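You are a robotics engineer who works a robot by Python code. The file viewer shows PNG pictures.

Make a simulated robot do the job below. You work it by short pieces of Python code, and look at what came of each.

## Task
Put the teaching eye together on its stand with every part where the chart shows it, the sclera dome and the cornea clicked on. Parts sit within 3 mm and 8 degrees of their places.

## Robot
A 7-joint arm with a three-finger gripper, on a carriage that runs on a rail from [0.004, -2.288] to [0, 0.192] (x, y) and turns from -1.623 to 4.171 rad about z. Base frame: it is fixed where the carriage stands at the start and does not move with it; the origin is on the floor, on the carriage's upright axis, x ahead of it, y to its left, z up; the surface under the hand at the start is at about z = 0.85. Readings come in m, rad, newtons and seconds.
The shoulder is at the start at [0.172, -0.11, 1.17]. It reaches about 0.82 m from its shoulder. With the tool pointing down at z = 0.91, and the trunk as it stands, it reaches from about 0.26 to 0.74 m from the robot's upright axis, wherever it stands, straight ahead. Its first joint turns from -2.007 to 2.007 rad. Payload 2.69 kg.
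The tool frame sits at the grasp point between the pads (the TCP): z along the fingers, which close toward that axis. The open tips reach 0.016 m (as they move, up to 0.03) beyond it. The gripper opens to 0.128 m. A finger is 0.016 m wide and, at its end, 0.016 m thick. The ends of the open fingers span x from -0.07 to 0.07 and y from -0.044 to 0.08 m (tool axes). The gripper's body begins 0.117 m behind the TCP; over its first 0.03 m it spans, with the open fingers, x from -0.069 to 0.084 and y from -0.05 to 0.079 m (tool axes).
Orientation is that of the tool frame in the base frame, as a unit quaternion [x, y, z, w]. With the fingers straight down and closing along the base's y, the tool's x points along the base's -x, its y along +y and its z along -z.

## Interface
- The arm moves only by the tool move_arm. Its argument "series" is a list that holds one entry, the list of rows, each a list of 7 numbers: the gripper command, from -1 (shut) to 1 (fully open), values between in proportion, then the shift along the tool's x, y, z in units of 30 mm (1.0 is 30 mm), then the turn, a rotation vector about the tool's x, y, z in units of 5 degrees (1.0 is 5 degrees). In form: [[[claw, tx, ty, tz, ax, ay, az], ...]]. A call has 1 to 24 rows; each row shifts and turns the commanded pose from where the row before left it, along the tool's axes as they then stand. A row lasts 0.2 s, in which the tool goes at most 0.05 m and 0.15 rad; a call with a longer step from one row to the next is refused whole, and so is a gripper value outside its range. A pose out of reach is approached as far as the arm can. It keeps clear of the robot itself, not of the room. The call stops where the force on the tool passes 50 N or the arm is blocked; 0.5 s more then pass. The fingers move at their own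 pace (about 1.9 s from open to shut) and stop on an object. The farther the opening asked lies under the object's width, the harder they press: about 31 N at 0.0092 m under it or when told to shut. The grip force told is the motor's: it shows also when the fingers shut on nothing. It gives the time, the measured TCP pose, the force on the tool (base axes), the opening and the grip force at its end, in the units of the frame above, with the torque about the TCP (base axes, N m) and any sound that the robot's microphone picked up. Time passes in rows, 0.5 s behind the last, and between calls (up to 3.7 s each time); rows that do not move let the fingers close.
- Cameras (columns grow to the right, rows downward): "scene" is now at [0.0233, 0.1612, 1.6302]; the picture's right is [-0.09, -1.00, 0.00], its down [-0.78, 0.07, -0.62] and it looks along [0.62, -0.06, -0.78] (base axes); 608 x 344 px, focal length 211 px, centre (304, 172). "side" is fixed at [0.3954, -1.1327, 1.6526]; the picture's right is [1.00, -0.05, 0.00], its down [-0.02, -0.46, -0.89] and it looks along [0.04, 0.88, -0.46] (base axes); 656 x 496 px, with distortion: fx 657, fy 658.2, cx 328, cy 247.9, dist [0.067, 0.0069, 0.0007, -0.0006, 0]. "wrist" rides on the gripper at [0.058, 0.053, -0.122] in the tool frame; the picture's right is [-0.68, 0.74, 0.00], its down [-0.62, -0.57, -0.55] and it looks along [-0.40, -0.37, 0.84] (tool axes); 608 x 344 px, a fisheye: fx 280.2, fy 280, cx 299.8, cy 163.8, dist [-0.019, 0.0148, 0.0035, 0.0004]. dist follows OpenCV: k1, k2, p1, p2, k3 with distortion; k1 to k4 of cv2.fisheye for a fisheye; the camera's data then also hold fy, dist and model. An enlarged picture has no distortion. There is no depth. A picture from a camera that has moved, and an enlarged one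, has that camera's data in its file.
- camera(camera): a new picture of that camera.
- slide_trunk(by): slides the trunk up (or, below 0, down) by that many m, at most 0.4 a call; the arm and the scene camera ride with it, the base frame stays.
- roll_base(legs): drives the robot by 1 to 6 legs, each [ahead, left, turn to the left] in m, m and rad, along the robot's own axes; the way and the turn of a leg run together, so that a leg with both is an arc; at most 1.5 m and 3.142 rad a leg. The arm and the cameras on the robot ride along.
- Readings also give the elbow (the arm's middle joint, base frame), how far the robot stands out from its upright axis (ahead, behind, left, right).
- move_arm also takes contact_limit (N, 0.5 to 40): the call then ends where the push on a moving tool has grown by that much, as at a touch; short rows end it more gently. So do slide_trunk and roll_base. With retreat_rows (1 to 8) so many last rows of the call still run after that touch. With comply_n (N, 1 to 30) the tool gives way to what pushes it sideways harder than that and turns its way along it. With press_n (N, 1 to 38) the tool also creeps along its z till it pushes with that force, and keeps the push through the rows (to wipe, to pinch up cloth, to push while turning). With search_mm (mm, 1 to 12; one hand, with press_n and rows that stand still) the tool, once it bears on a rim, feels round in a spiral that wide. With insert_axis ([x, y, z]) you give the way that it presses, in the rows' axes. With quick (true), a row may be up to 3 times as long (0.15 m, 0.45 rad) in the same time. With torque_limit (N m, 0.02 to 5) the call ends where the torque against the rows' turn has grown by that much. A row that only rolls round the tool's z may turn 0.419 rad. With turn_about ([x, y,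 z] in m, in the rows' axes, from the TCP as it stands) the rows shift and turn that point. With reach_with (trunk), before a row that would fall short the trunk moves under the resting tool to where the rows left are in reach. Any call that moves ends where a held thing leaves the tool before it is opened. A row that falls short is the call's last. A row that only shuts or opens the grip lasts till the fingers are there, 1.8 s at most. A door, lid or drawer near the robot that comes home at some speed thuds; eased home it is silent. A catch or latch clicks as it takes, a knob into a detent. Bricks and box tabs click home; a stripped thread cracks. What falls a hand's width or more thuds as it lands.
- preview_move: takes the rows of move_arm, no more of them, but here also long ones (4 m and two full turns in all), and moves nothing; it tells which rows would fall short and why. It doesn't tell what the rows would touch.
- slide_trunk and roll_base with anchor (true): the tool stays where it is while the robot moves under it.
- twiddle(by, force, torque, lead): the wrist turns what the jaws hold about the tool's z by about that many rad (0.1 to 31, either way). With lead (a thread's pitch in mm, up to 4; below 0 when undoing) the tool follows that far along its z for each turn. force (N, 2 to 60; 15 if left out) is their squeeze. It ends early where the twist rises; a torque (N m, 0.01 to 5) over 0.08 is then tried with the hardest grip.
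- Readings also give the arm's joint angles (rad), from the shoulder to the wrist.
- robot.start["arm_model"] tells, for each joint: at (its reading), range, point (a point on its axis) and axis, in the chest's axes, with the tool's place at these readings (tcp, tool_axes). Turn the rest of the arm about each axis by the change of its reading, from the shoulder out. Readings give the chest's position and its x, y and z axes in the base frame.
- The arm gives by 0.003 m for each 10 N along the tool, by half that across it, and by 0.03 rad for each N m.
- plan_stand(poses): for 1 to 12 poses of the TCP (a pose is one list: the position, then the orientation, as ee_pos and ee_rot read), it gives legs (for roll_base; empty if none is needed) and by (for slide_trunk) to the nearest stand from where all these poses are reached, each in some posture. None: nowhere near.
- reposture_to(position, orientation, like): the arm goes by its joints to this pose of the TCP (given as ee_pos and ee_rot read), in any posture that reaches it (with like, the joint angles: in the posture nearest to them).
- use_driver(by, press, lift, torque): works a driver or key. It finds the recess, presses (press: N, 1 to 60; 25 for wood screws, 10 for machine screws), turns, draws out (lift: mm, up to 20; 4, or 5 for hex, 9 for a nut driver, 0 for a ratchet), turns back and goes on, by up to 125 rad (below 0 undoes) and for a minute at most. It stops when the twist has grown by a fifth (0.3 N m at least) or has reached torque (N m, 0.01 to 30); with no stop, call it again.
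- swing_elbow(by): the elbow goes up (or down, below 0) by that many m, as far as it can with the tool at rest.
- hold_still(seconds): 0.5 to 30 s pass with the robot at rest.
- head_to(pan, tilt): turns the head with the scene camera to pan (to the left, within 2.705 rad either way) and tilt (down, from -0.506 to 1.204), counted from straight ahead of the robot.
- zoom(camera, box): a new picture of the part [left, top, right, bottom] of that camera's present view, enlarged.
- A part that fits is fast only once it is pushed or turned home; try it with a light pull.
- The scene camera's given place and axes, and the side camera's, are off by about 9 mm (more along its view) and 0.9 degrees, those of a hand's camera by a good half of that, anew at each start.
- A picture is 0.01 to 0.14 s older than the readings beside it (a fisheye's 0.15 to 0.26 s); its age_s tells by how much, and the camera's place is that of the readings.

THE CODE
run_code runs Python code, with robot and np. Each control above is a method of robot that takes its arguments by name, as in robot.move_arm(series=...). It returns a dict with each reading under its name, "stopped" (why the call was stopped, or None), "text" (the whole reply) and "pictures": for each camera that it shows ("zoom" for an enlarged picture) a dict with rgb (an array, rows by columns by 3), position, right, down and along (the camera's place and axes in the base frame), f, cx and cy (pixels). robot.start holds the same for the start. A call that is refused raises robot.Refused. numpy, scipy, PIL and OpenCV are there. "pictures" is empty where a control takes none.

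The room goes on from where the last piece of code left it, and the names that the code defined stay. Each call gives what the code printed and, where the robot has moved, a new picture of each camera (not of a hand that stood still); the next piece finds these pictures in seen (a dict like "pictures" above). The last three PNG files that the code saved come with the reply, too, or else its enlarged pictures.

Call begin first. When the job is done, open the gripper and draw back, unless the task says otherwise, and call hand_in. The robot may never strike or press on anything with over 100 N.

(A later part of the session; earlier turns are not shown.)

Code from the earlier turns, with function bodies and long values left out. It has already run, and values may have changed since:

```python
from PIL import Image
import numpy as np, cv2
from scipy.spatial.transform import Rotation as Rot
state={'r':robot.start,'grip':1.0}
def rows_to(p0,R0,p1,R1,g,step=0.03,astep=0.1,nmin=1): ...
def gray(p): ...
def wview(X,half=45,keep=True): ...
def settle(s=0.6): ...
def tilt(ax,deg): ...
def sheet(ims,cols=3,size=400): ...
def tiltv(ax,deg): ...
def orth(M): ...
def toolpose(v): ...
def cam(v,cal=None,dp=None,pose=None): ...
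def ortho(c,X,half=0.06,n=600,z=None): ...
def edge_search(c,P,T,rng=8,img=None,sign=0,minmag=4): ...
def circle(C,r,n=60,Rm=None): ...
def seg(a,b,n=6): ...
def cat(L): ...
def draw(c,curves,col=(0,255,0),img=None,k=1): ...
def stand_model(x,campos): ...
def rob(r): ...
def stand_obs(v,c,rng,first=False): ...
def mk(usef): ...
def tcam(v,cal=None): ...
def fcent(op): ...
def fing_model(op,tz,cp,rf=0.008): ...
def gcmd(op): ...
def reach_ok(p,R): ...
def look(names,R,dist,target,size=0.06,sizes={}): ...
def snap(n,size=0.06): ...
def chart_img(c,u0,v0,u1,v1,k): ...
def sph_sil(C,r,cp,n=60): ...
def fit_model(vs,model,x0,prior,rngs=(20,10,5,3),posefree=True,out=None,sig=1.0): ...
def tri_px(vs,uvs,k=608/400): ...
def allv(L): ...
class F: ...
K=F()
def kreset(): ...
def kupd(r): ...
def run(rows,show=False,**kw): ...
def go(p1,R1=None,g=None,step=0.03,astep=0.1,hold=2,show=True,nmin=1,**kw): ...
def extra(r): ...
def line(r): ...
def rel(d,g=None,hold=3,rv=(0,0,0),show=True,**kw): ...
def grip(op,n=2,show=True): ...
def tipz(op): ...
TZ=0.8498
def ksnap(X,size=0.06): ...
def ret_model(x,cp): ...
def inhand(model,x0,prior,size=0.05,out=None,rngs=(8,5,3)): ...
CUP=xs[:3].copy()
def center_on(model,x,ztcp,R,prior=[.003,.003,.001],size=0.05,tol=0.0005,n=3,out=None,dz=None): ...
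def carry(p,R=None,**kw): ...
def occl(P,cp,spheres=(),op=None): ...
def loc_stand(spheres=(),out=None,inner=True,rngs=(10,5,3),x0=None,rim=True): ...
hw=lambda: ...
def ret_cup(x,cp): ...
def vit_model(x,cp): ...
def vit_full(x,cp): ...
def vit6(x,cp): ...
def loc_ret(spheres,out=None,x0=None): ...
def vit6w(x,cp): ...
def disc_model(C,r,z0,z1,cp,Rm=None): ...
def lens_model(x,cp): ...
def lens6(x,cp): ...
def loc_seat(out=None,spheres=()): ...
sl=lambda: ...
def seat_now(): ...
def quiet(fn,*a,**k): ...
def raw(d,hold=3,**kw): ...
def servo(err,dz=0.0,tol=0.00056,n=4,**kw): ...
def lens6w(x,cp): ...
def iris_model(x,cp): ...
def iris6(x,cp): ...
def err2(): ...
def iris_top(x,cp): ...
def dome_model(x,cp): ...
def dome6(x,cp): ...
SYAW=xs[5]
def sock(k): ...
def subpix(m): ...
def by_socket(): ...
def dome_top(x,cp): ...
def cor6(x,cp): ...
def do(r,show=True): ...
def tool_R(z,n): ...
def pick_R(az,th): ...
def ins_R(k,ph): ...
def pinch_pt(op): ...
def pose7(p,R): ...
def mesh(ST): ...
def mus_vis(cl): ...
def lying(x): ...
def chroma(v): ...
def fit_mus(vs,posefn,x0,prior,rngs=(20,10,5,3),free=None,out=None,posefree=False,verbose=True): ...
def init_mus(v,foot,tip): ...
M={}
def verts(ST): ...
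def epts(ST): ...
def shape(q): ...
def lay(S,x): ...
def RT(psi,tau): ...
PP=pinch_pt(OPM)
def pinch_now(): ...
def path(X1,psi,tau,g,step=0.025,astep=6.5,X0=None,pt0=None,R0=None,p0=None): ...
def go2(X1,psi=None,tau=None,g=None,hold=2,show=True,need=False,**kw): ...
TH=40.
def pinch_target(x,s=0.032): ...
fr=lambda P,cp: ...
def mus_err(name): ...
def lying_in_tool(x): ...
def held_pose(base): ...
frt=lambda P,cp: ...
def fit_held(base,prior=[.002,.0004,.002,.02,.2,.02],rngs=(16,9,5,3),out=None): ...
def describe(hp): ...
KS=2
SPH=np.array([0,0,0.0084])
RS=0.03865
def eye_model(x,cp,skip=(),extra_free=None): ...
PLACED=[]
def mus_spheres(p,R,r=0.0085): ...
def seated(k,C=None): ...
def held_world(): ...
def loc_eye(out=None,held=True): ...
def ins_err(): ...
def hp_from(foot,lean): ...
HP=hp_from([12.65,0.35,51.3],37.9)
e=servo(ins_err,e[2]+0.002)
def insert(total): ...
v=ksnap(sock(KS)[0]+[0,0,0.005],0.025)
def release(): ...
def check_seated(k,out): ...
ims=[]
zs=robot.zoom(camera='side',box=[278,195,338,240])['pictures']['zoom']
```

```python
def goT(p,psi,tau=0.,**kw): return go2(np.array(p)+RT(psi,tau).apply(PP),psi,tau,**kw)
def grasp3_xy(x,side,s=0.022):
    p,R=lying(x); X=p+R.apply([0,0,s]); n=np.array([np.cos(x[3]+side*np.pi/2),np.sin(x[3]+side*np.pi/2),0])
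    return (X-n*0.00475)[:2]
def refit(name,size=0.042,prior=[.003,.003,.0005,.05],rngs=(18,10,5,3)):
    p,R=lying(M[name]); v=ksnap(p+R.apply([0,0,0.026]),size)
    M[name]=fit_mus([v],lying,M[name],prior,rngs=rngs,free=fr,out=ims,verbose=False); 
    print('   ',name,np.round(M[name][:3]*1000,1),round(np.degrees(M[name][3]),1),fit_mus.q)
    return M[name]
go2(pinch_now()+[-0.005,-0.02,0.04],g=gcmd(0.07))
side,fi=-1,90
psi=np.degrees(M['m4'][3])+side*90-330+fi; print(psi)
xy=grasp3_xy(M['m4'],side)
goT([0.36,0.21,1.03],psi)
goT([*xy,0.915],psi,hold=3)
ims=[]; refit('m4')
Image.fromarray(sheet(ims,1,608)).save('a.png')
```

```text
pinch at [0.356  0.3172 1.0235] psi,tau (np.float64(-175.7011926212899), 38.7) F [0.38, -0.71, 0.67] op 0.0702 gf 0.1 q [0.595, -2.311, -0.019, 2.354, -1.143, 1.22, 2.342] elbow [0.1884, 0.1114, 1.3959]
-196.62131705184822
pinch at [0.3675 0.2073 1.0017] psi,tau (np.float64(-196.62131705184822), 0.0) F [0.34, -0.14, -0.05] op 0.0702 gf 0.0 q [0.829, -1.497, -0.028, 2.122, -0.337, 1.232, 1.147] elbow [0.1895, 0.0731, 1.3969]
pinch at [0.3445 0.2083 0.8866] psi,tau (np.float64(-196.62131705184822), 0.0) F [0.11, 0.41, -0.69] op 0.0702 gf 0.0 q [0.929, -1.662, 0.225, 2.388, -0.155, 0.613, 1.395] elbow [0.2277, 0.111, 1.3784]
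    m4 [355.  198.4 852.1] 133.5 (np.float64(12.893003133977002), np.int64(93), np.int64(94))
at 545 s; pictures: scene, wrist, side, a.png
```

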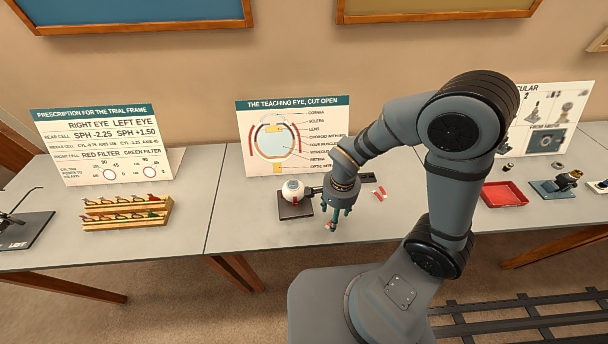

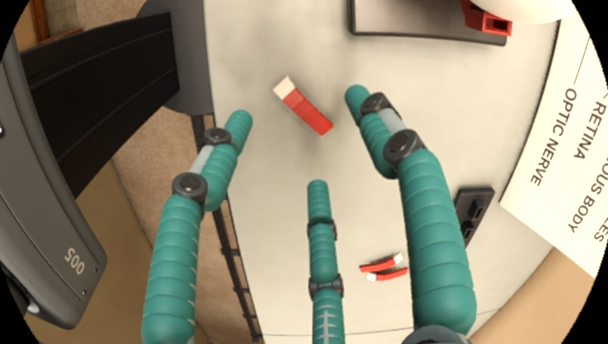

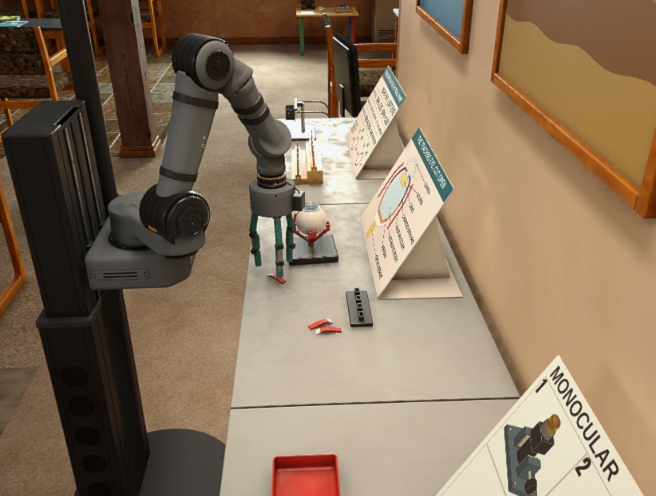

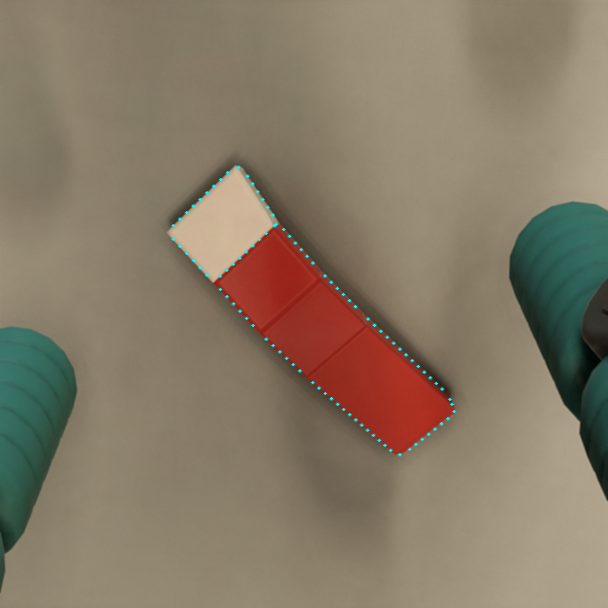

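```python
def grab3(name,side,psi,op=0.031,s=0.022):
    xy=grasp3_xy(M[name],side,s)
    goT([*xy,0.897],psi,g=gcmd(op),hold=4,step=0.01,show=False)
    def err():
        quiet(refit,name,0.04,[.002,.002,.0005,.01],(10,6,3)); return np.r_[grasp3_xy(M[name],side,s)-K.p[:2],0]
    servo(err,-0.006,tol=0.0008,n=3)
    r=rel([0,0,-0.014],step=0.0008,contact_limit=1.5,hold=0,show=False); settle()
    print('touch at',K.p[2]-tipz(op),state['r']['ee_pos'])
    if K.p[2]-tipz(op)>TZ+0.0025: raise RuntimeError('touched too high')
    raw([0,0,0.0004]); grip(0.0155,4)
    for dz in(0.003,0.006): carry(K.p+[0,0,dz],step=0.002,show=False)
    line(state['r'])
def lay_down(name,side,psi0,dpsi,foot,s=0.022):
    x=M[name].copy(); x[3]+=np.radians(dpsi); x[:2]=foot
    xy=grasp3_xy(x,side,s)
    goT([*xy,0.92],psi0+dpsi,step=0.012,astep=6,need=True)
    goT([*xy,0.885],psi0+dpsi,step=0.008,need=True,show=False)
    r=rel([0,0,-0.009],step=0.0007,contact_limit=1.5,hold=0,show=False); line(settle())
    raw([0,0,0.0007]); grip(0.031,3)
    rel([0,0,0.03],step=0.008); grip(0.07)
    x[3]=(x[3]+np.pi)%(2*np.pi)-np.pi; M[name]=x; refit(name,rngs=(25,14,7,3))
grab3('m4',side,psi)
goT([0.38,0.16,0.92],psi,step=0.01,need=True,show=False)
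lay_down('m4',side,psi,140,[0.44,0.152])
Image.fromarray(sheet(ims[-2:],2,608)).save('a.png')
```

```text
err [ 0.65 -0.14  0.  ] F [0.19, 0.19, -0.36] z 0.8905
t 551.0 pos [0.3371, 0.2099, 0.8808] rv [  0.12   0.12 -46.67] F [-0.5, -0.4, -0.3] T [-0.01, 0.05, 0.02] open 0.0312 gf 0.1 stop stopped in row 17: the force on the tool changed by as much as was asked; the commanded pose now lies on the row's line, as far along as the tool got
   >> joints allow a turn about the tool's z of: [1.571, -4.363]
   >> stopped in row 17: the force on the tool changed by as much as was asked; the commanded pose now lies on the row's line, as far along as the tool got
touch at 0.8511112299465241 [0.3371, 0.21, 0.8808]
[0.3368, 0.2113, 0.8791] K [0.337  0.2104 0.8804] F [-0.1, 0.18, 0.16] T [0.0, 0.0, 0.02] op 0.0223 gf 18.1
[0.3383, 0.2112, 0.8882] K [0.3372 0.2108 0.8891] F [0.06, 0.03, 0.39] T [0.0, -0.02, 0.01] op 0.0223 gf 18.1
pinch at [0.4415 0.1377 0.8921] psi,tau (np.float64(-56.62131705184822), 0.0) F [0.13, -0.26, -0.31] op 0.0223 gf 18.1 q [0.967, -1.262, 0.374, 2.101, -0.208, 0.773, -1.525] elbow [0.2811, 0.0805, 1.3626]
t 567.6 pos [0.4462, 0.1321, 0.8805] rv [-0.38 -0.   93.24] F [0.3, 0.6, 1.0] T [0.03, -0.02, -0.03] open 0.0223 gf 18.0 stop stopped in row 10: the force on the tool changed by as much as was asked; the commanded pose now lies on the row's line, as far along as the tool got
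   >> joints allow a turn about the tool's z of: [4.363, -1.396]
   >> stopped in row 10: the force on the tool changed by as much as was asked; the commanded pose now lies on the row's line, as far along as the tool got
[0.4462, 0.1321, 0.8805] K [0.4462 0.1321 0.8805] F [-0.23, -0.29, 0.27] T [0.01, -0.01, -0.02] op 0.0223 gf 18.3
[0.4451, 0.1313, 0.8803] K [0.4456 0.1317 0.8808] F [0.27, 0.18, -0.1] T [0.03, -0.01, -0.03] op 0.0313 gf 0.0
[0.4445, 0.1311, 0.9104] K [0.4453 0.1315 0.9106] F [-0.21, 0.06, -0.16] T [-0.02, -0.03, 0.0] op 0.0313 gf 0.1
[0.4445, 0.1311, 0.9104] K [0.4453 0.1315 0.9106] F [0.1, -0.16, -0.15] T [0.04, 0.0, -0.01] op 0.0698 gf 0.0
    m4 [439.5 153.2 852.1] -86.9 (np.float64(13.493207741435274), np.int64(73), np.int64(94))
at 573 s; pictures: scene, wrist, side, a.png
```

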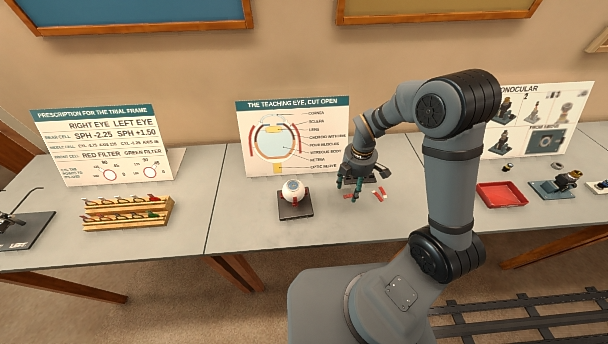

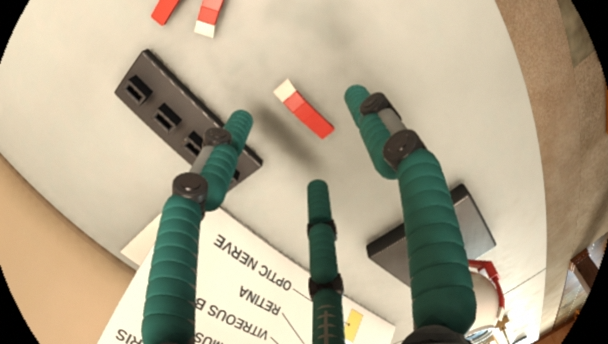

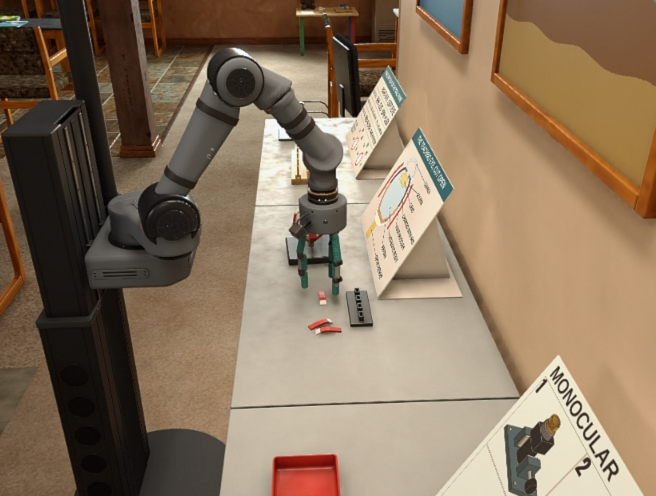

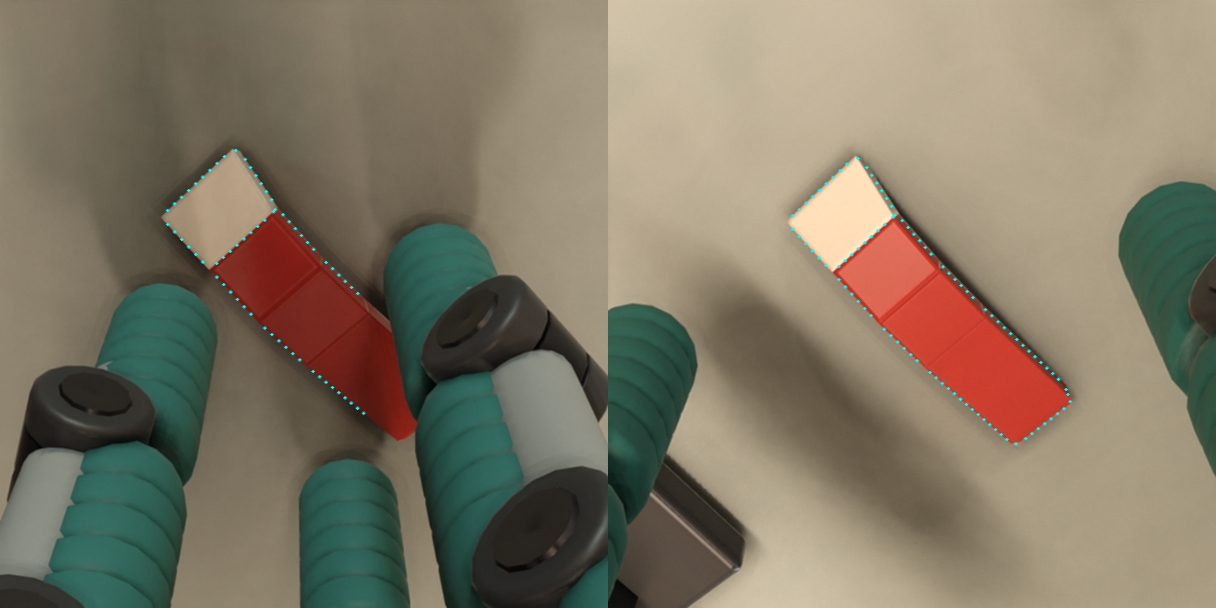

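```python
def pinch_pick(name):
    global HP,ims
    psi=np.degrees(M[name][3])-180; X=pinch_target(M[name])
    go2([X[0],X[1],0.95],state['pt'][0],0,g=gcmd(0.028),show=False)
    go2([X[0],X[1],0.95],psi,0,show=False)
    go2(X+[0,0,0.06],psi,-TH)
    go2(X+[0,0,0.014],step=0.008,hold=3,show=False)
    ims=[];err=mus_err(name)
    servo(err,tol=0.0008,n=3); servo(err,-0.007,tol=0.0007,n=3)
    grip(0.021)
    r=rel([0,0,-0.011],step=0.0006,contact_limit=1.5,hold=0,show=False); settle()
    e=err(); print('at touch',e*1000)
    if abs(e[2])>0.0022: raise RuntimeError('touched at a wrong height')
    HP0=lying_in_tool(M[name]); describe(HP0)
    grip(0.010,4)
    if state['r']['gripper_force']<8: raise RuntimeError('no grip')
    for dz in(0.002,0.004): carry(K.p+[0,0,dz],step=0.002,show=False)
    settle(1); HP=fit_held(HP0,out=ims); describe(HP)
pinch_pick('m4')
Image.fromarray(sheet(ims[-2:],2,608)).save('a.png')
```

```text
pinch at [0.4415 0.1229 0.9151] psi,tau (np.float64(-266.92304780186896), -40.0) F [0.01, 0.23, 0.01] op 0.0273 gf 0.1 q [1.161, -0.873, 0.572, 1.981, 0.459, 1.21, 0.852] elbow [0.2995, -0.0247, 1.33]
   err [  0.61  -1.32 -13.87] F [0.14, -0.05, -0.14] z 0.8951
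   err [  0.62  -0.11 -13.97] F [-0.06, -0.27, -0.13] z 0.8963
   err [ 1.3   0.82 -6.97] F [-0.14, 0.21, -0.11] z 0.8888
   err [-0.24  0.66 -7.14] F [-0.18, 0.21, -0.07] z 0.8899
[0.4423, 0.1088, 0.8899] K [0.4427 0.1104 0.889 ] F [-0.21, -0.07, 0.06] T [0.0, 0.0, 0.02] op 0.0209 gf 0.0
t 592.5 pos [0.4429, 0.1119, 0.8828] rv [  22.5    42.09 -110.98] F [0.4, -0.1, 0.1] T [0.01, 0.0, -0.02] open 0.0209 gf 0.0 stop stopped in row 14: the force on the tool changed by as much as was asked; the commanded pose now lies on the row's line, as far along as the tool got
   >> joints allow a turn about the tool's z of: [2.443, -4.014]
   >> stopped in row 14: the force on the tool changed by as much as was asked; the commanded pose now lies on the row's line, as far along as the tool got
at touch [-0.002   0.0154 -0.9485]
   foot (n,t,z) [12.3   0.11 50.78] pivot [ 0.98 -0.01 -2.85] lean 38.52 side -0.21 w [ 0.002 -1.     0.003]
[0.4429, 0.1119, 0.8828] K [0.4429 0.1119 0.8828] F [0.01, -0.01, 0.05] T [-0.02, 0.0, 0.01] op 0.017 gf 18.5
[-0.3  -0.17 -0.74 -4.47 -1.47 -1.63] sd [ 0.52  0.34  0.95 15.89 29.82 17.09] cost 1.6 n (np.int64(23), np.int64(23))
   foot (n,t,z) [12.56  0.43 51.52] pivot [ 1.21  0.17 -2.08] lean 38.6 side -0.47 w [ 0.006 -1.     0.006]
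at 597 s; pictures: scene, wrist, side, a.png
```

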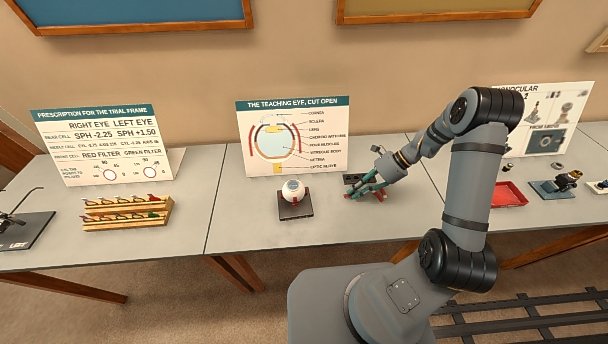

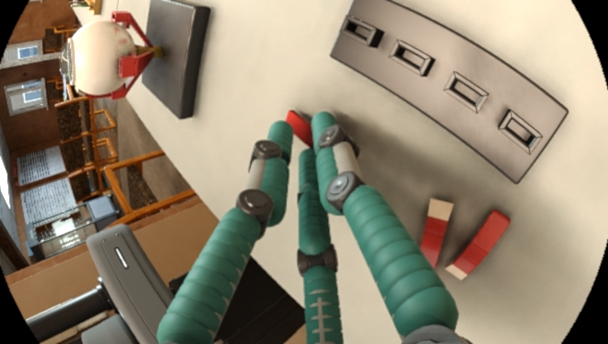

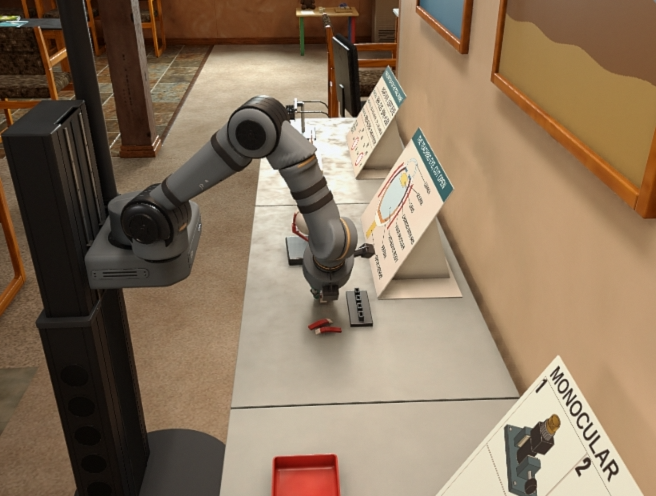

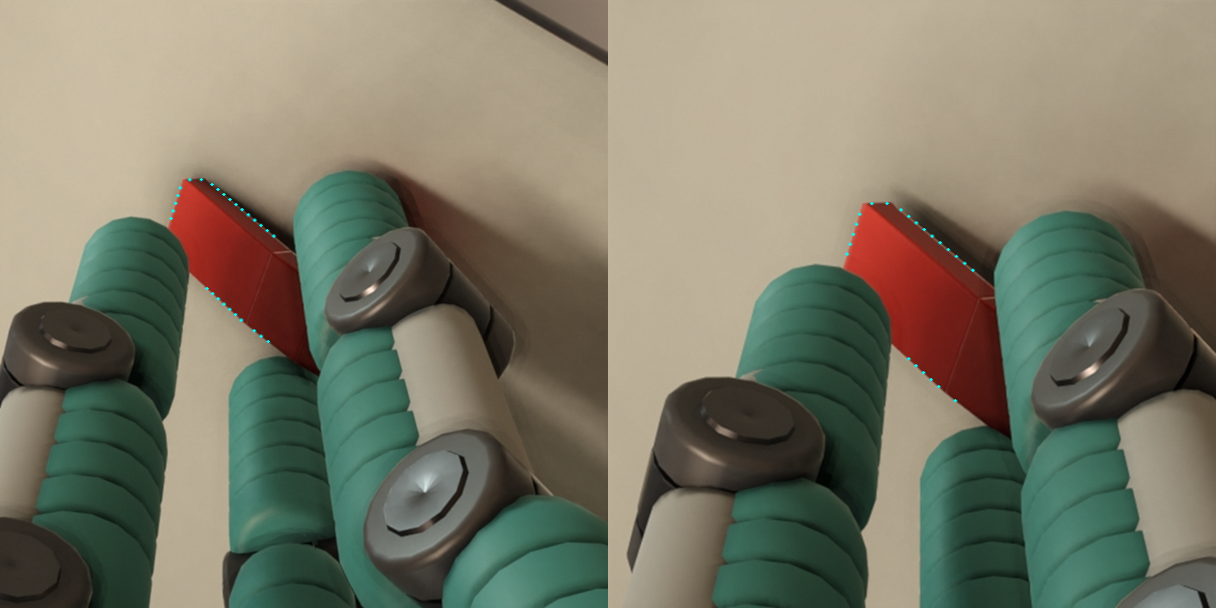

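```python
def approach(k,psi):
    global KS,HP,ims
    KS=k; S0,e_=sock(k); ims=[]
    go2(S0+[0,0,0.085]+e_*0.003,psi,38.3,step=0.012,astep=5,need=True,hold=3)
    rows=rows_to(K.p,K.R,K.p+[0,0,-0.07],K.R,state['grip'],0.005)+rows_to(K.p,K.R,K.p+e_*0.02+[0,0,0.03],K.R,state['grip'],0.01)
    t=robot.preview_move(series=[rows])['text']
    if 'every row' not in t: raise RuntimeError(t)
    go2(S0+[0,0,0.06]+e_*0.001,step=0.006,need=True,hold=3)
    h2=fit_held(HP,out=ims); describe(h2)
    HP=((HP[0]+h2[0])/2,HP[1]*Rot.from_rotvec(0.5*(HP[1].inv()*h2[1]).as_rotvec())); describe(HP)
    print('turn off upright',np.round((held_world()[1]*seated(k)[1].inv()).as_rotvec(degrees=True),2))
def hover():
    e=servo(ins_err); e=servo(ins_err,e[2]+0.016); e=servo(ins_err,e[2]+0.008); e=servo(ins_err,e[2]+0.002)
    return e
go2(pinch_now()+[0,0,0.05],step=0.01,need=True,show=False)
go2([0.43,0.17,1.055],-262,0,step=0.012,astep=5,need=True)
go2([0.42,0.39,1.055],np.degrees(SYAW)-270,20,step=0.015,astep=5,need=True)
approach(1,np.degrees(SYAW)-270)
e=hover()
v=ksnap(sock(KS)[0],0.022)
Image.fromarray(sheet([ims[0],ims[-1],v['rgb']],3,600)).save('a.png')
```

```text
pinch at [0.4297 0.1696 1.0552] psi,tau (-262, 0) F [-0.19, -0.47, 0.35] op 0.017 gf 18.3 q [0.623, -1.004, -0.033, 1.89, -0.447, 1.529, 1.894] elbow [0.2109, 0.087, 1.3964]
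pinch at [0.42   0.3897 1.0546] psi,tau (np.float64(-265.70119262128986), 20) F [0.14, 0.16, 0.18] op 0.017 gf 18.6 q [-0.052, -0.97, 0.391, 1.414, -0.857, 1.984, 2.414] elbow [0.2883, 0.301, 1.3608]
pinch at [0.4187 0.3864 1.0185] psi,tau (np.float64(-265.70119262128986), 38.3) F [0.2, 0.19, -0.3] op 0.017 gf 18.6 q [-0.222, -0.874, 0.623, 1.379, -1.07, 2.138, 2.429] elbow [0.3027, 0.3806, 1.3222]
pinch at [0.4185 0.3848 0.9933] psi,tau (np.float64(-265.70119262128986), 38.3) F [0.29, -0.12, -0.21] op 0.017 gf 18.2 q [-0.176, -0.929, 0.667, 1.407, -1.005, 2.037, 2.519] elbow [0.3073, 0.3817, 1.3114]
[ 0.07  0.04 -0.34  2.48 10.56  3.65] sd [ 0.52  0.35  0.97 15.94 29.8  17.11] cost 2.1 n (np.int64(23), np.int64(23))
   foot (n,t,z) [12.56  0.31 51.94] pivot [ 1.47  0.13 -1.86] lean 38.0 side -0.32 w [ 0.001 -1.     0.006]
   foot (n,t,z) [12.56  0.37 51.73] pivot [ 1.34  0.15 -1.97] lean 38.3 side -0.4 w [ 0.003 -1.     0.006]
turn off upright [ 0.05 -0.39  0.04]
   err [ -0.65  -2.26 -27.54] F [0.29, -0.12, -0.21] z 1.0094
   err [ -0.46  -0.32 -27.74] F [0.05, 0.11, -0.02] z 1.0084
   err [ -0.21   0.6  -16.85] F [-0.34, -0.48, -0.32] z 0.9978
   err [ -0.32   0.47 -16.84] F [0.12, 0.0, 0.13] z 0.9979
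   err [-0.12  0.65 -7.99] F [-0.14, -0.05, -0.33] z 0.9896
   err [-0.51 -0.58 -7.61] F [-0.26, 0.19, 0.02] z 0.9889
   err [-0.48 -0.59 -7.66] F [-0.15, -0.08, 0.26] z 0.989
   err [-0.33  0.47 -7.52] F [0.13, -0.03, 0.17] z 0.9886
   err [-0.25  0.63 -2.5 ] F [-0.01, -0.02, -0.43] z 0.9837
   err [-0.46 -0.8  -1.79] F [0.21, -0.01, -0.23] z 0.9838
   err [-0.45 -0.68 -1.78] F [0.02, 0.14, -0.01] z 0.9838
   err [-0.3   0.83 -2.35] F [-0.03, -0.19, 0.01] z 0.9852
at 620 s; pictures: scene, wrist, side, a.png
```

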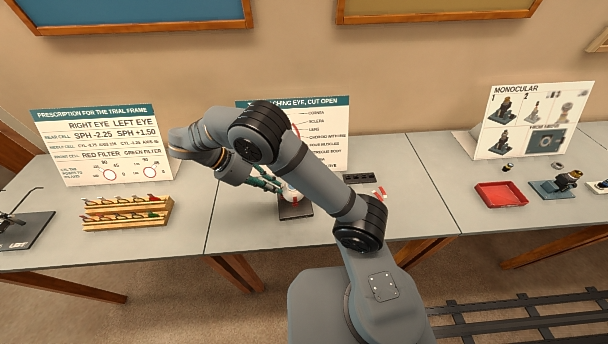

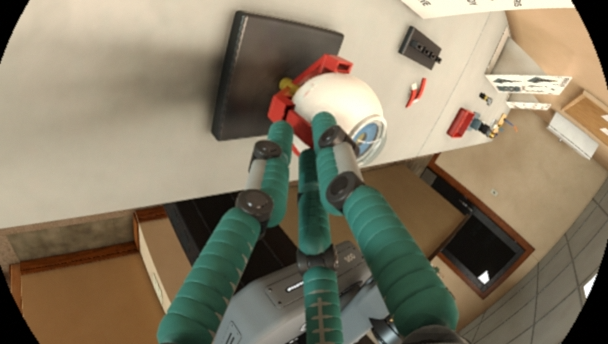

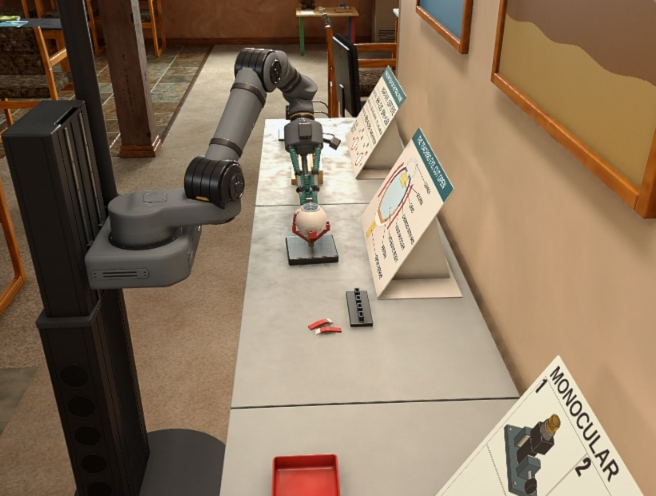

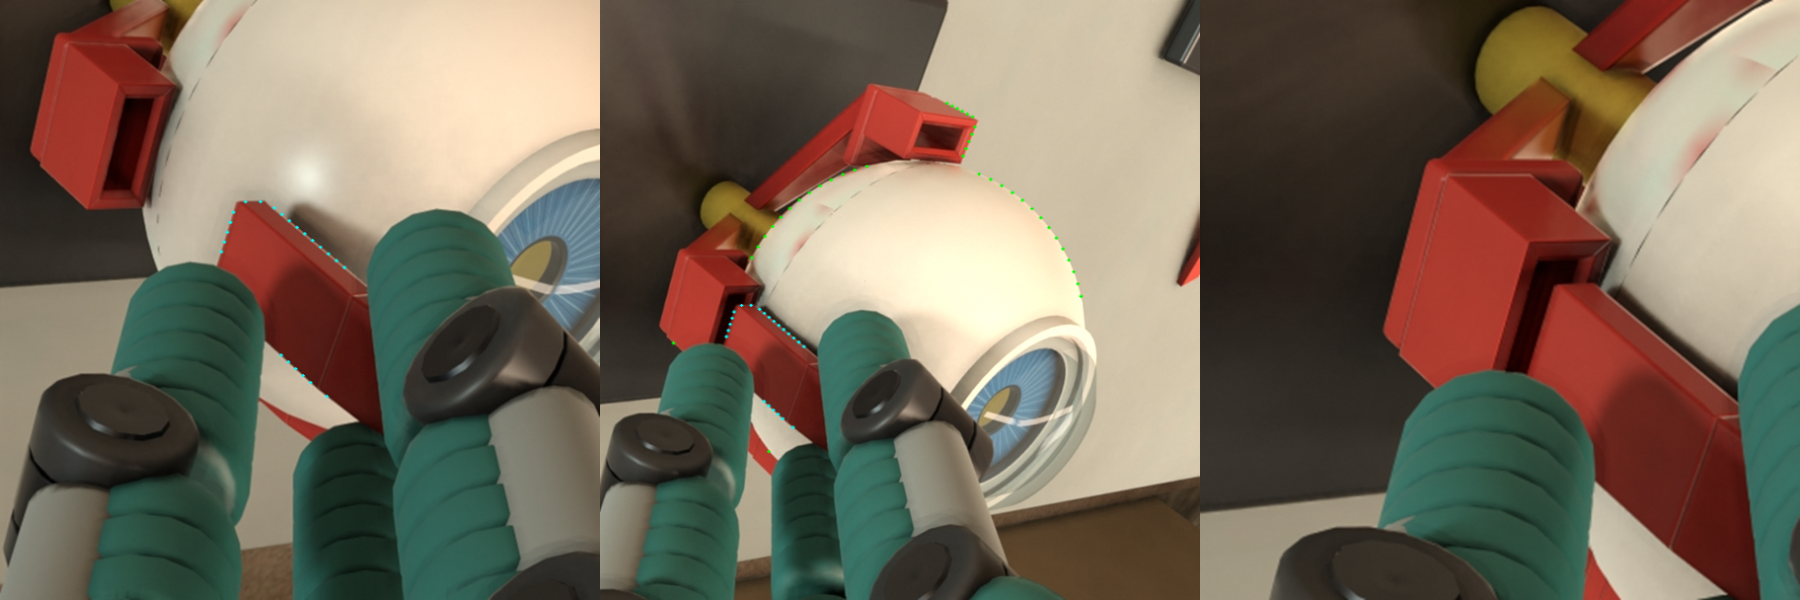

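```python
def ins_err():
    C=quiet(loc_eye,ims); S,e=sock(KS); return S+(C-CUP)+e*0.0005-held_world()[0]
e=servo(ins_err,tol=0.0007)
ok=insert(0.009-e[2])
v=ksnap(sock(KS)[0]+[0,0,0.005],0.025)
Image.fromarray(sheet([v['rgb'],ims[-1]],2,600)).save('a.png'); print(ok)
```

```text
err [-0.38 -0.21 -2.35] F [0.1, -0.16, -0.05] z 0.9846
   err [0.1  0.37 1.34] F [-0.07, 0.18, 0.0] gf 18.6
   err [0.03 0.54 4.54] F [0.03, -0.86, -0.18] gf 18.3
   err [ 0.2  -0.34  7.3 ] F [0.04, -1.73, 0.55] gf 18.5
True
at 625 s; pictures: scene, wrist, side, a.png
```

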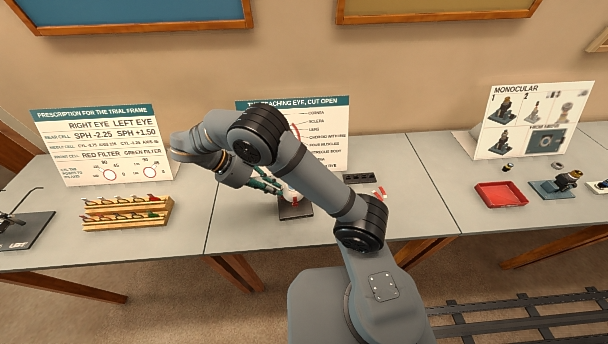

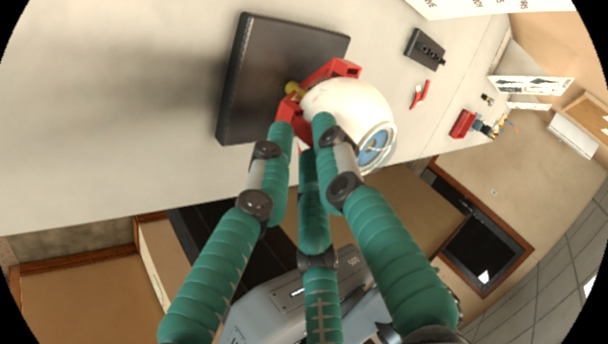

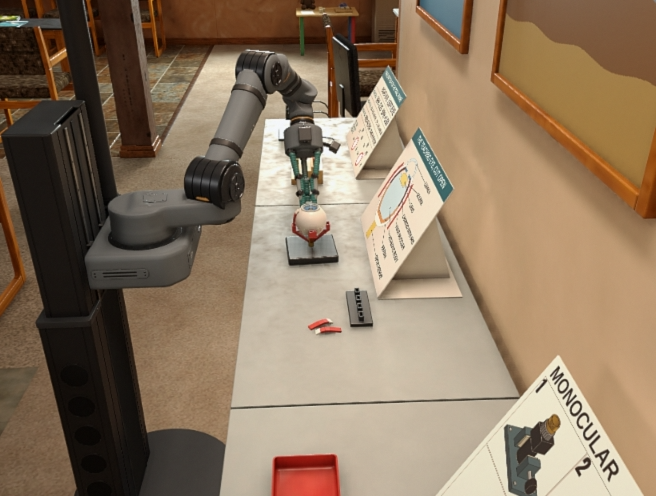

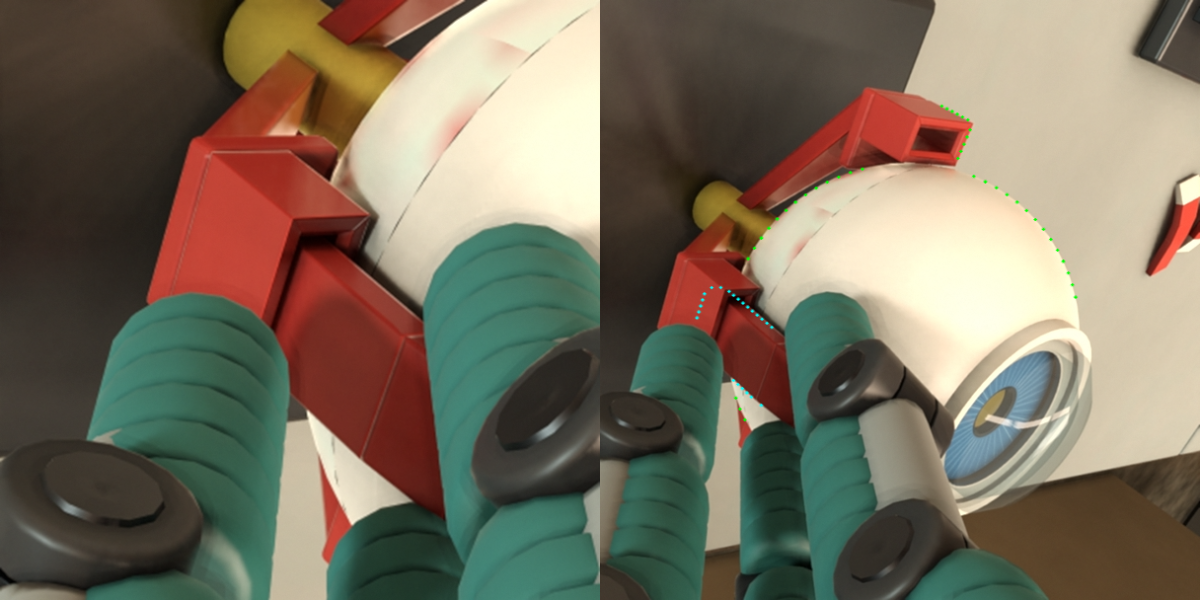

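```python
r=rel([0,-0.0006,-0.0015],step=0.0005,contact_limit=2.5); print(ins_err()*1000)
release(); PLACED.append(KS)
grip(0.06)
ims=[]
check_seated(KS,ims)
Image.fromarray(sheet(ims,2,600)).save('a.png')
```

```text
[0.4164, 0.4069, 0.9721] K [0.4164 0.4063 0.9718] F [2.35, 0.05, 0.41] T [-0.01, -0.13, 0.05] op 0.017 gf 18.6
[ 0.1292 -0.0039  9.5396]
[0.4147, 0.4061, 0.9722] K [0.4161 0.4062 0.9719] F [0.2, 1.25, 0.27] T [-0.02, 0.01, 0.03] op 0.0232 gf 0.1
[0.4168, 0.4183, 0.9789] K [0.4155 0.4182 0.9797] F [0.14, 0.32, 0.06] T [0.0, -0.01, 0.0] op 0.0232 gf 0.1
[0.4154, 0.4271, 0.9996] K [0.415  0.4263 0.9997] F [0.0, -0.18, 0.22] T [0.0, 0.02, 0.03] op 0.0232 gf 0.1
[0.4154, 0.4271, 0.9996] K [0.415  0.4263 0.9997] F [-0.37, 0.05, -0.12] T [0.01, 0.0, -0.03] op 0.0603 gf 0.0
[421.22 341.83 936.7   76.62] cost 7.4 n 64 dp 0.0
[ -0.01  -0.39   1.14  10.35 -10.15 -12.67] sd [ 0.33  0.21  0.33  7.3  12.18 13.98] cost 5.3 n (np.int64(58), np.int64(63))
muscle 1 above its seat by mm 1.14 tilt deg [ 0.6 -0.6 -0.7]
at 633 s; pictures: scene, wrist, side, a.png
```

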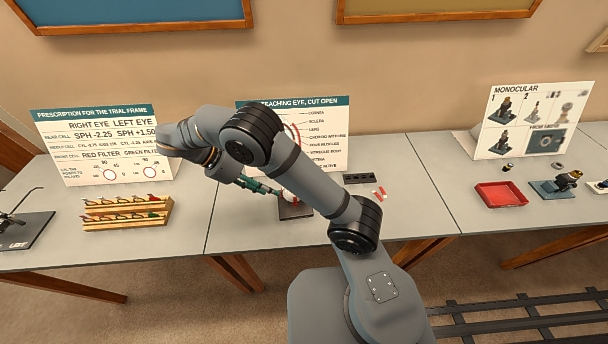

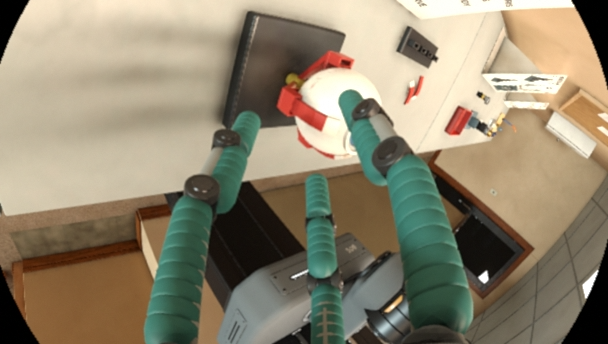

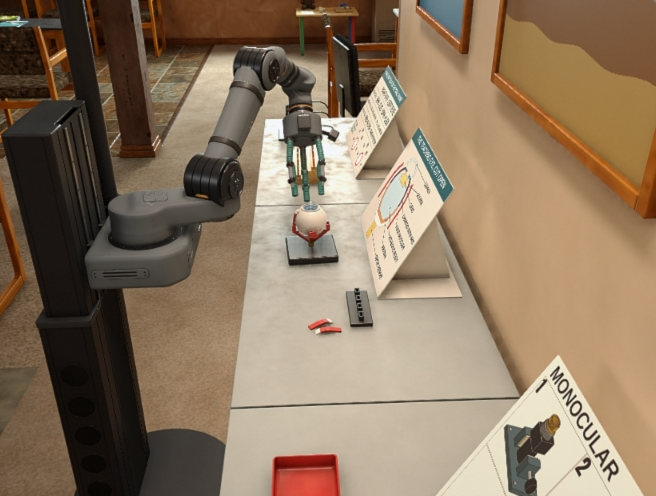

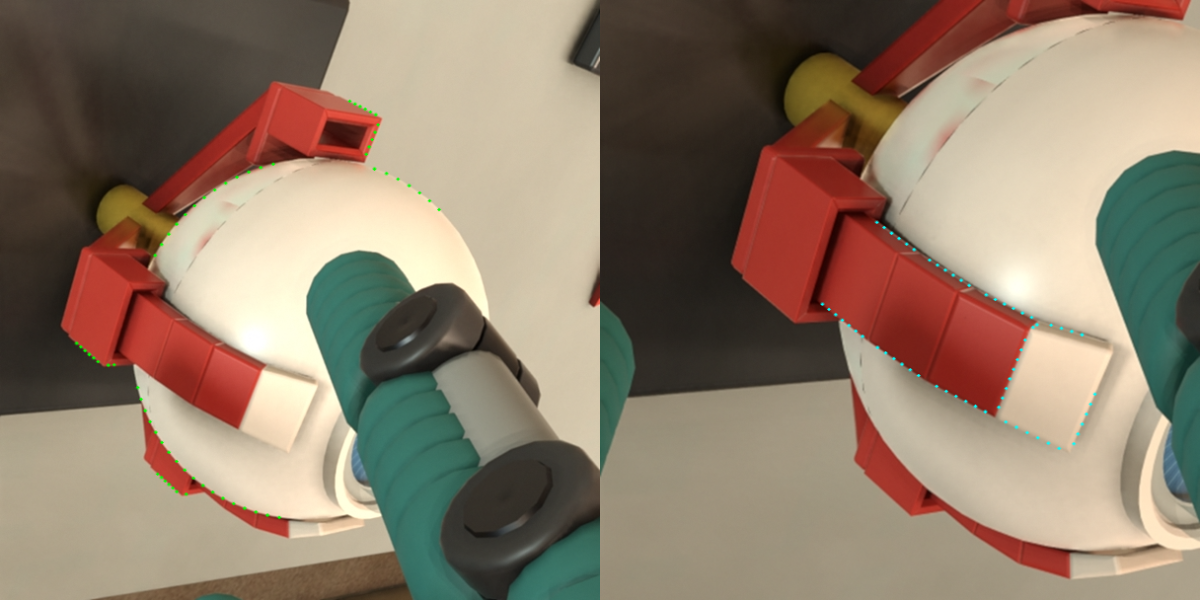

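```python
go2(pinch_now()+[0,0.005,0.07],g=gcmd(0.07),show=False)
go2([0.42,0.33,1.06],-240,0,show=False)
side=-1; psi=np.degrees(M['m1'][3])+side*90-330+90+360; print(psi)
xy=grasp3_xy(M['m1'],side,0.021)
goT([0.44,0.05,1.03],psi)
goT([*xy,0.915],psi,hold=3)
ims=[]; refit('m2'); refit('m1')
xy=grasp3_xy(M['m1'],side,0.021)
for op in(0.028,0.030):
    f1=np.r_[xy,0]+RT(psi,0).apply(fcent(op)[0]); p,R=lying(M['m2']); l=R.inv().apply(np.r_[f1[:2],0.856]-p)
    print(op,'finger to the other muscle: s',l[2]*1000,'gap',(abs(l[1])-0.008-0.0063)*1000)
Image.fromarray(sheet(ims,2,608)).save('a.png')
```

```text
-144.13444598910496
pinch at [0.4463 0.0545 1.0015] psi,tau (np.float64(-144.13444598910496), 0.0) F [0.13, -0.23, 0.44] op 0.0702 gf 0.0 q [0.956, -0.972, 0.113, 1.955, -0.354, 1.269, -0.431] elbow [0.2161, 0.0434, 1.3874]
pinch at [ 0.4613 -0.0021  0.8862] psi,tau (np.float64(-144.13444598910496), 0.0) F [0.24, -0.44, -0.28] op 0.0702 gf 0.0 q [1.127, -1.007, 0.443, 2.016, -0.206, 0.792, -0.422] elbow [0.2801, 0.011, 1.3529]
    m2 [409.7  11.3 851.9] 27.1 (np.float64(14.63003827311218), np.int64(79), np.int64(80))
    m1 [475.    1.6 852. ] -173.6 (np.float64(9.192458570597696), np.int64(79), np.int64(94))
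0.028 finger to the other muscle: s 40.726162541798324 gap 0.6835763229512057
0.03 finger to the other muscle: s 41.080884709902854 gap -0.24870482590633008
at 641 s; pictures: scene, wrist, side, a.png
```

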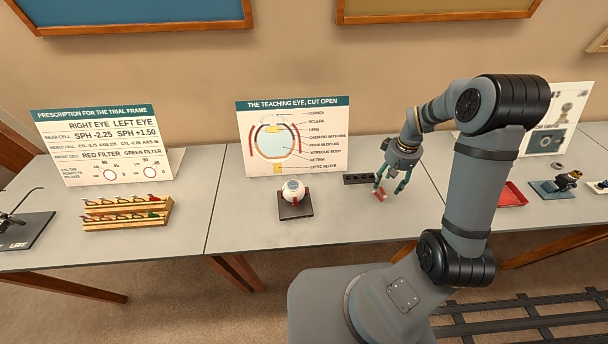

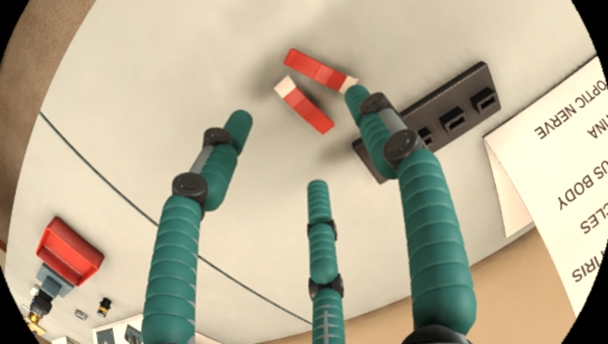

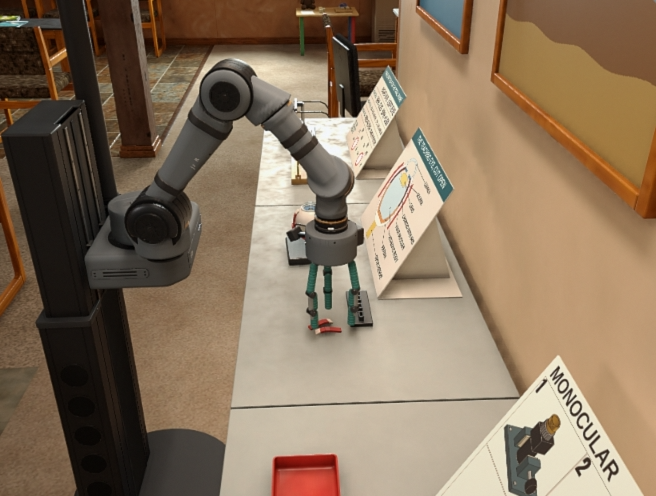

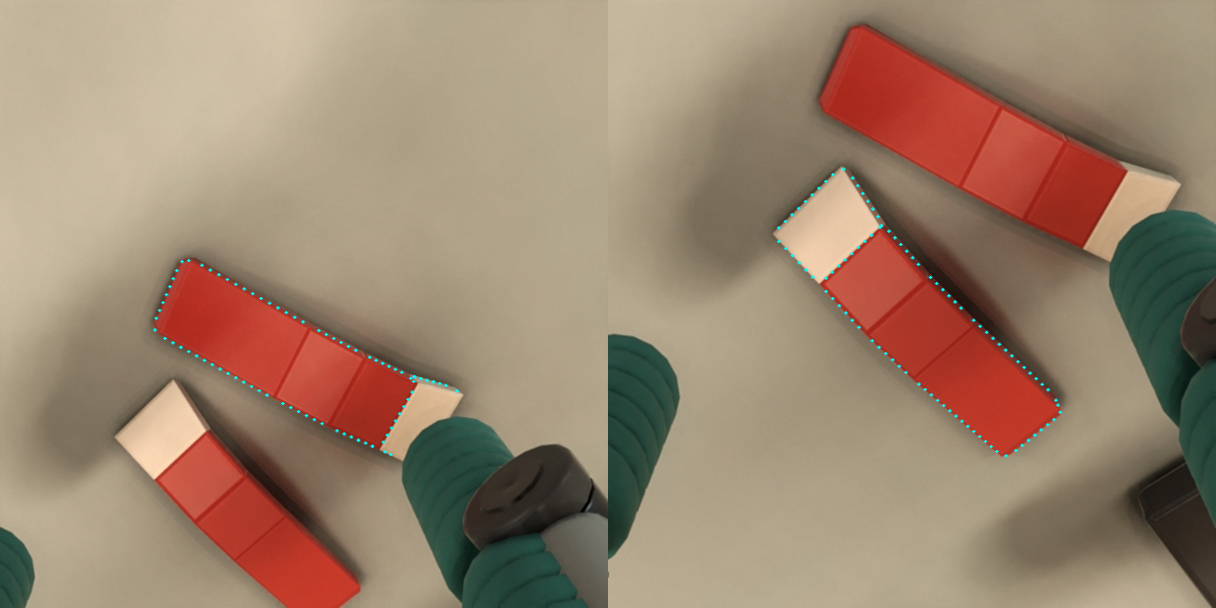

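```python
def grasp3_xy(x,side,s=0.022):
    p,R=lying(x); X=p+R.apply([0,0,s]); n=np.array([np.cos(x[3]+side*np.pi/2),np.sin(x[3]+side*np.pi/2),0])
    return (X-n*0.0054)[:2]
ims=[]
grab3('m1',side,psi,op=0.028,s=0.0198)
goT([K.p[0],K.p[1],0.92],psi,step=0.008,need=True,show=False)
lay_down('m1',side,psi,87,[0.44,0.152],s=0.0198)
Image.fromarray(sheet(ims[-2:],2,608)).save('a.png')
```

```text
err [ 0.25 -0.55  0.  ] F [-0.27, 0.31, 0.18] z 0.8908
t 647.3 pos [0.4556, -0.0053, 0.8814] rv [-0.11 -0.11  5.62] F [0.8, -0.1, 0.3] T [0.03, 0.02, 0.01] open 0.0283 gf 0.0 stop stopped in row 17: the force on the tool changed by as much as was asked; the commanded pose now lies on the row's line, as far along as the tool got
   >> joints allow a turn about the tool's z of: [3.491, -2.618]
   >> stopped in row 17: the force on the tool changed by as much as was asked; the commanded pose now lies on the row's line, as far along as the tool got
touch at 0.8518716577540106 [0.4552, -0.0063, 0.8811]
[0.4557, -0.0061, 0.88] K [ 0.4556 -0.0057  0.8809] F [-0.14, 0.11, -0.15] T [-0.01, -0.01, -0.04] op 0.0223 gf 19.2
[0.455, -0.0056, 0.889] K [ 0.4553 -0.0058  0.8894] F [0.09, -0.39, 0.35] T [-0.02, -0.02, -0.01] op 0.0223 gf 18.9
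pinch at [0.4418 0.1401 0.8918] psi,tau (np.float64(-57.13444598910496), 0.0) F [-0.02, -0.34, 0.01] op 0.0223 gf 18.8 q [0.942, -1.232, 0.37, 2.11, -0.195, 0.77, -1.529] elbow [0.2813, 0.0832, 1.3603]
t 661.3 pos [0.4484, 0.1329, 0.8787] rv [ 0.38 -0.13 93.24] F [-0.4, 0.8, 0.5] T [-0.06, 0.0, 0.01] open 0.0223 gf 18.8 stop stopped in row 11: the force on the tool changed by as much as was asked; the commanded pose now lies on the row's line, as far along as the tool got
   >> joints allow a turn about the tool's z of: [4.538, -1.396]
   >> stopped in row 11: the force on the tool changed by as much as was asked; the commanded pose now lies on the row's line, as far along as the tool got
[0.4484, 0.1328, 0.8787] K [0.4484 0.1329 0.8787] F [-0.07, 0.22, 0.43] T [-0.03, -0.02, 0.02] op 0.0223 gf 19.0
[0.4469, 0.1325, 0.8802] K [0.4476 0.1327 0.8798] F [-0.1, -0.1, -0.02] T [-0.01, -0.01, 0.02] op 0.031 gf 0.1
[0.4466, 0.1321, 0.9092] K [0.4473 0.1325 0.9096] F [0.15, -0.07, 0.67] T [-0.01, 0.0, -0.02] op 0.031 gf 0.0
[0.4466, 0.1321, 0.9091] K [0.4473 0.1325 0.9096] F [0.01, -0.17, 0.25] T [0.0, 0.01, -0.02] op 0.0698 gf 0.0
    m1 [441.5 152.7 851.5] -86.9 (np.float64(16.55782444993666), np.int64(74), np.int64(94))
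at 666 s; pictures: scene, wrist, side, a.png
```

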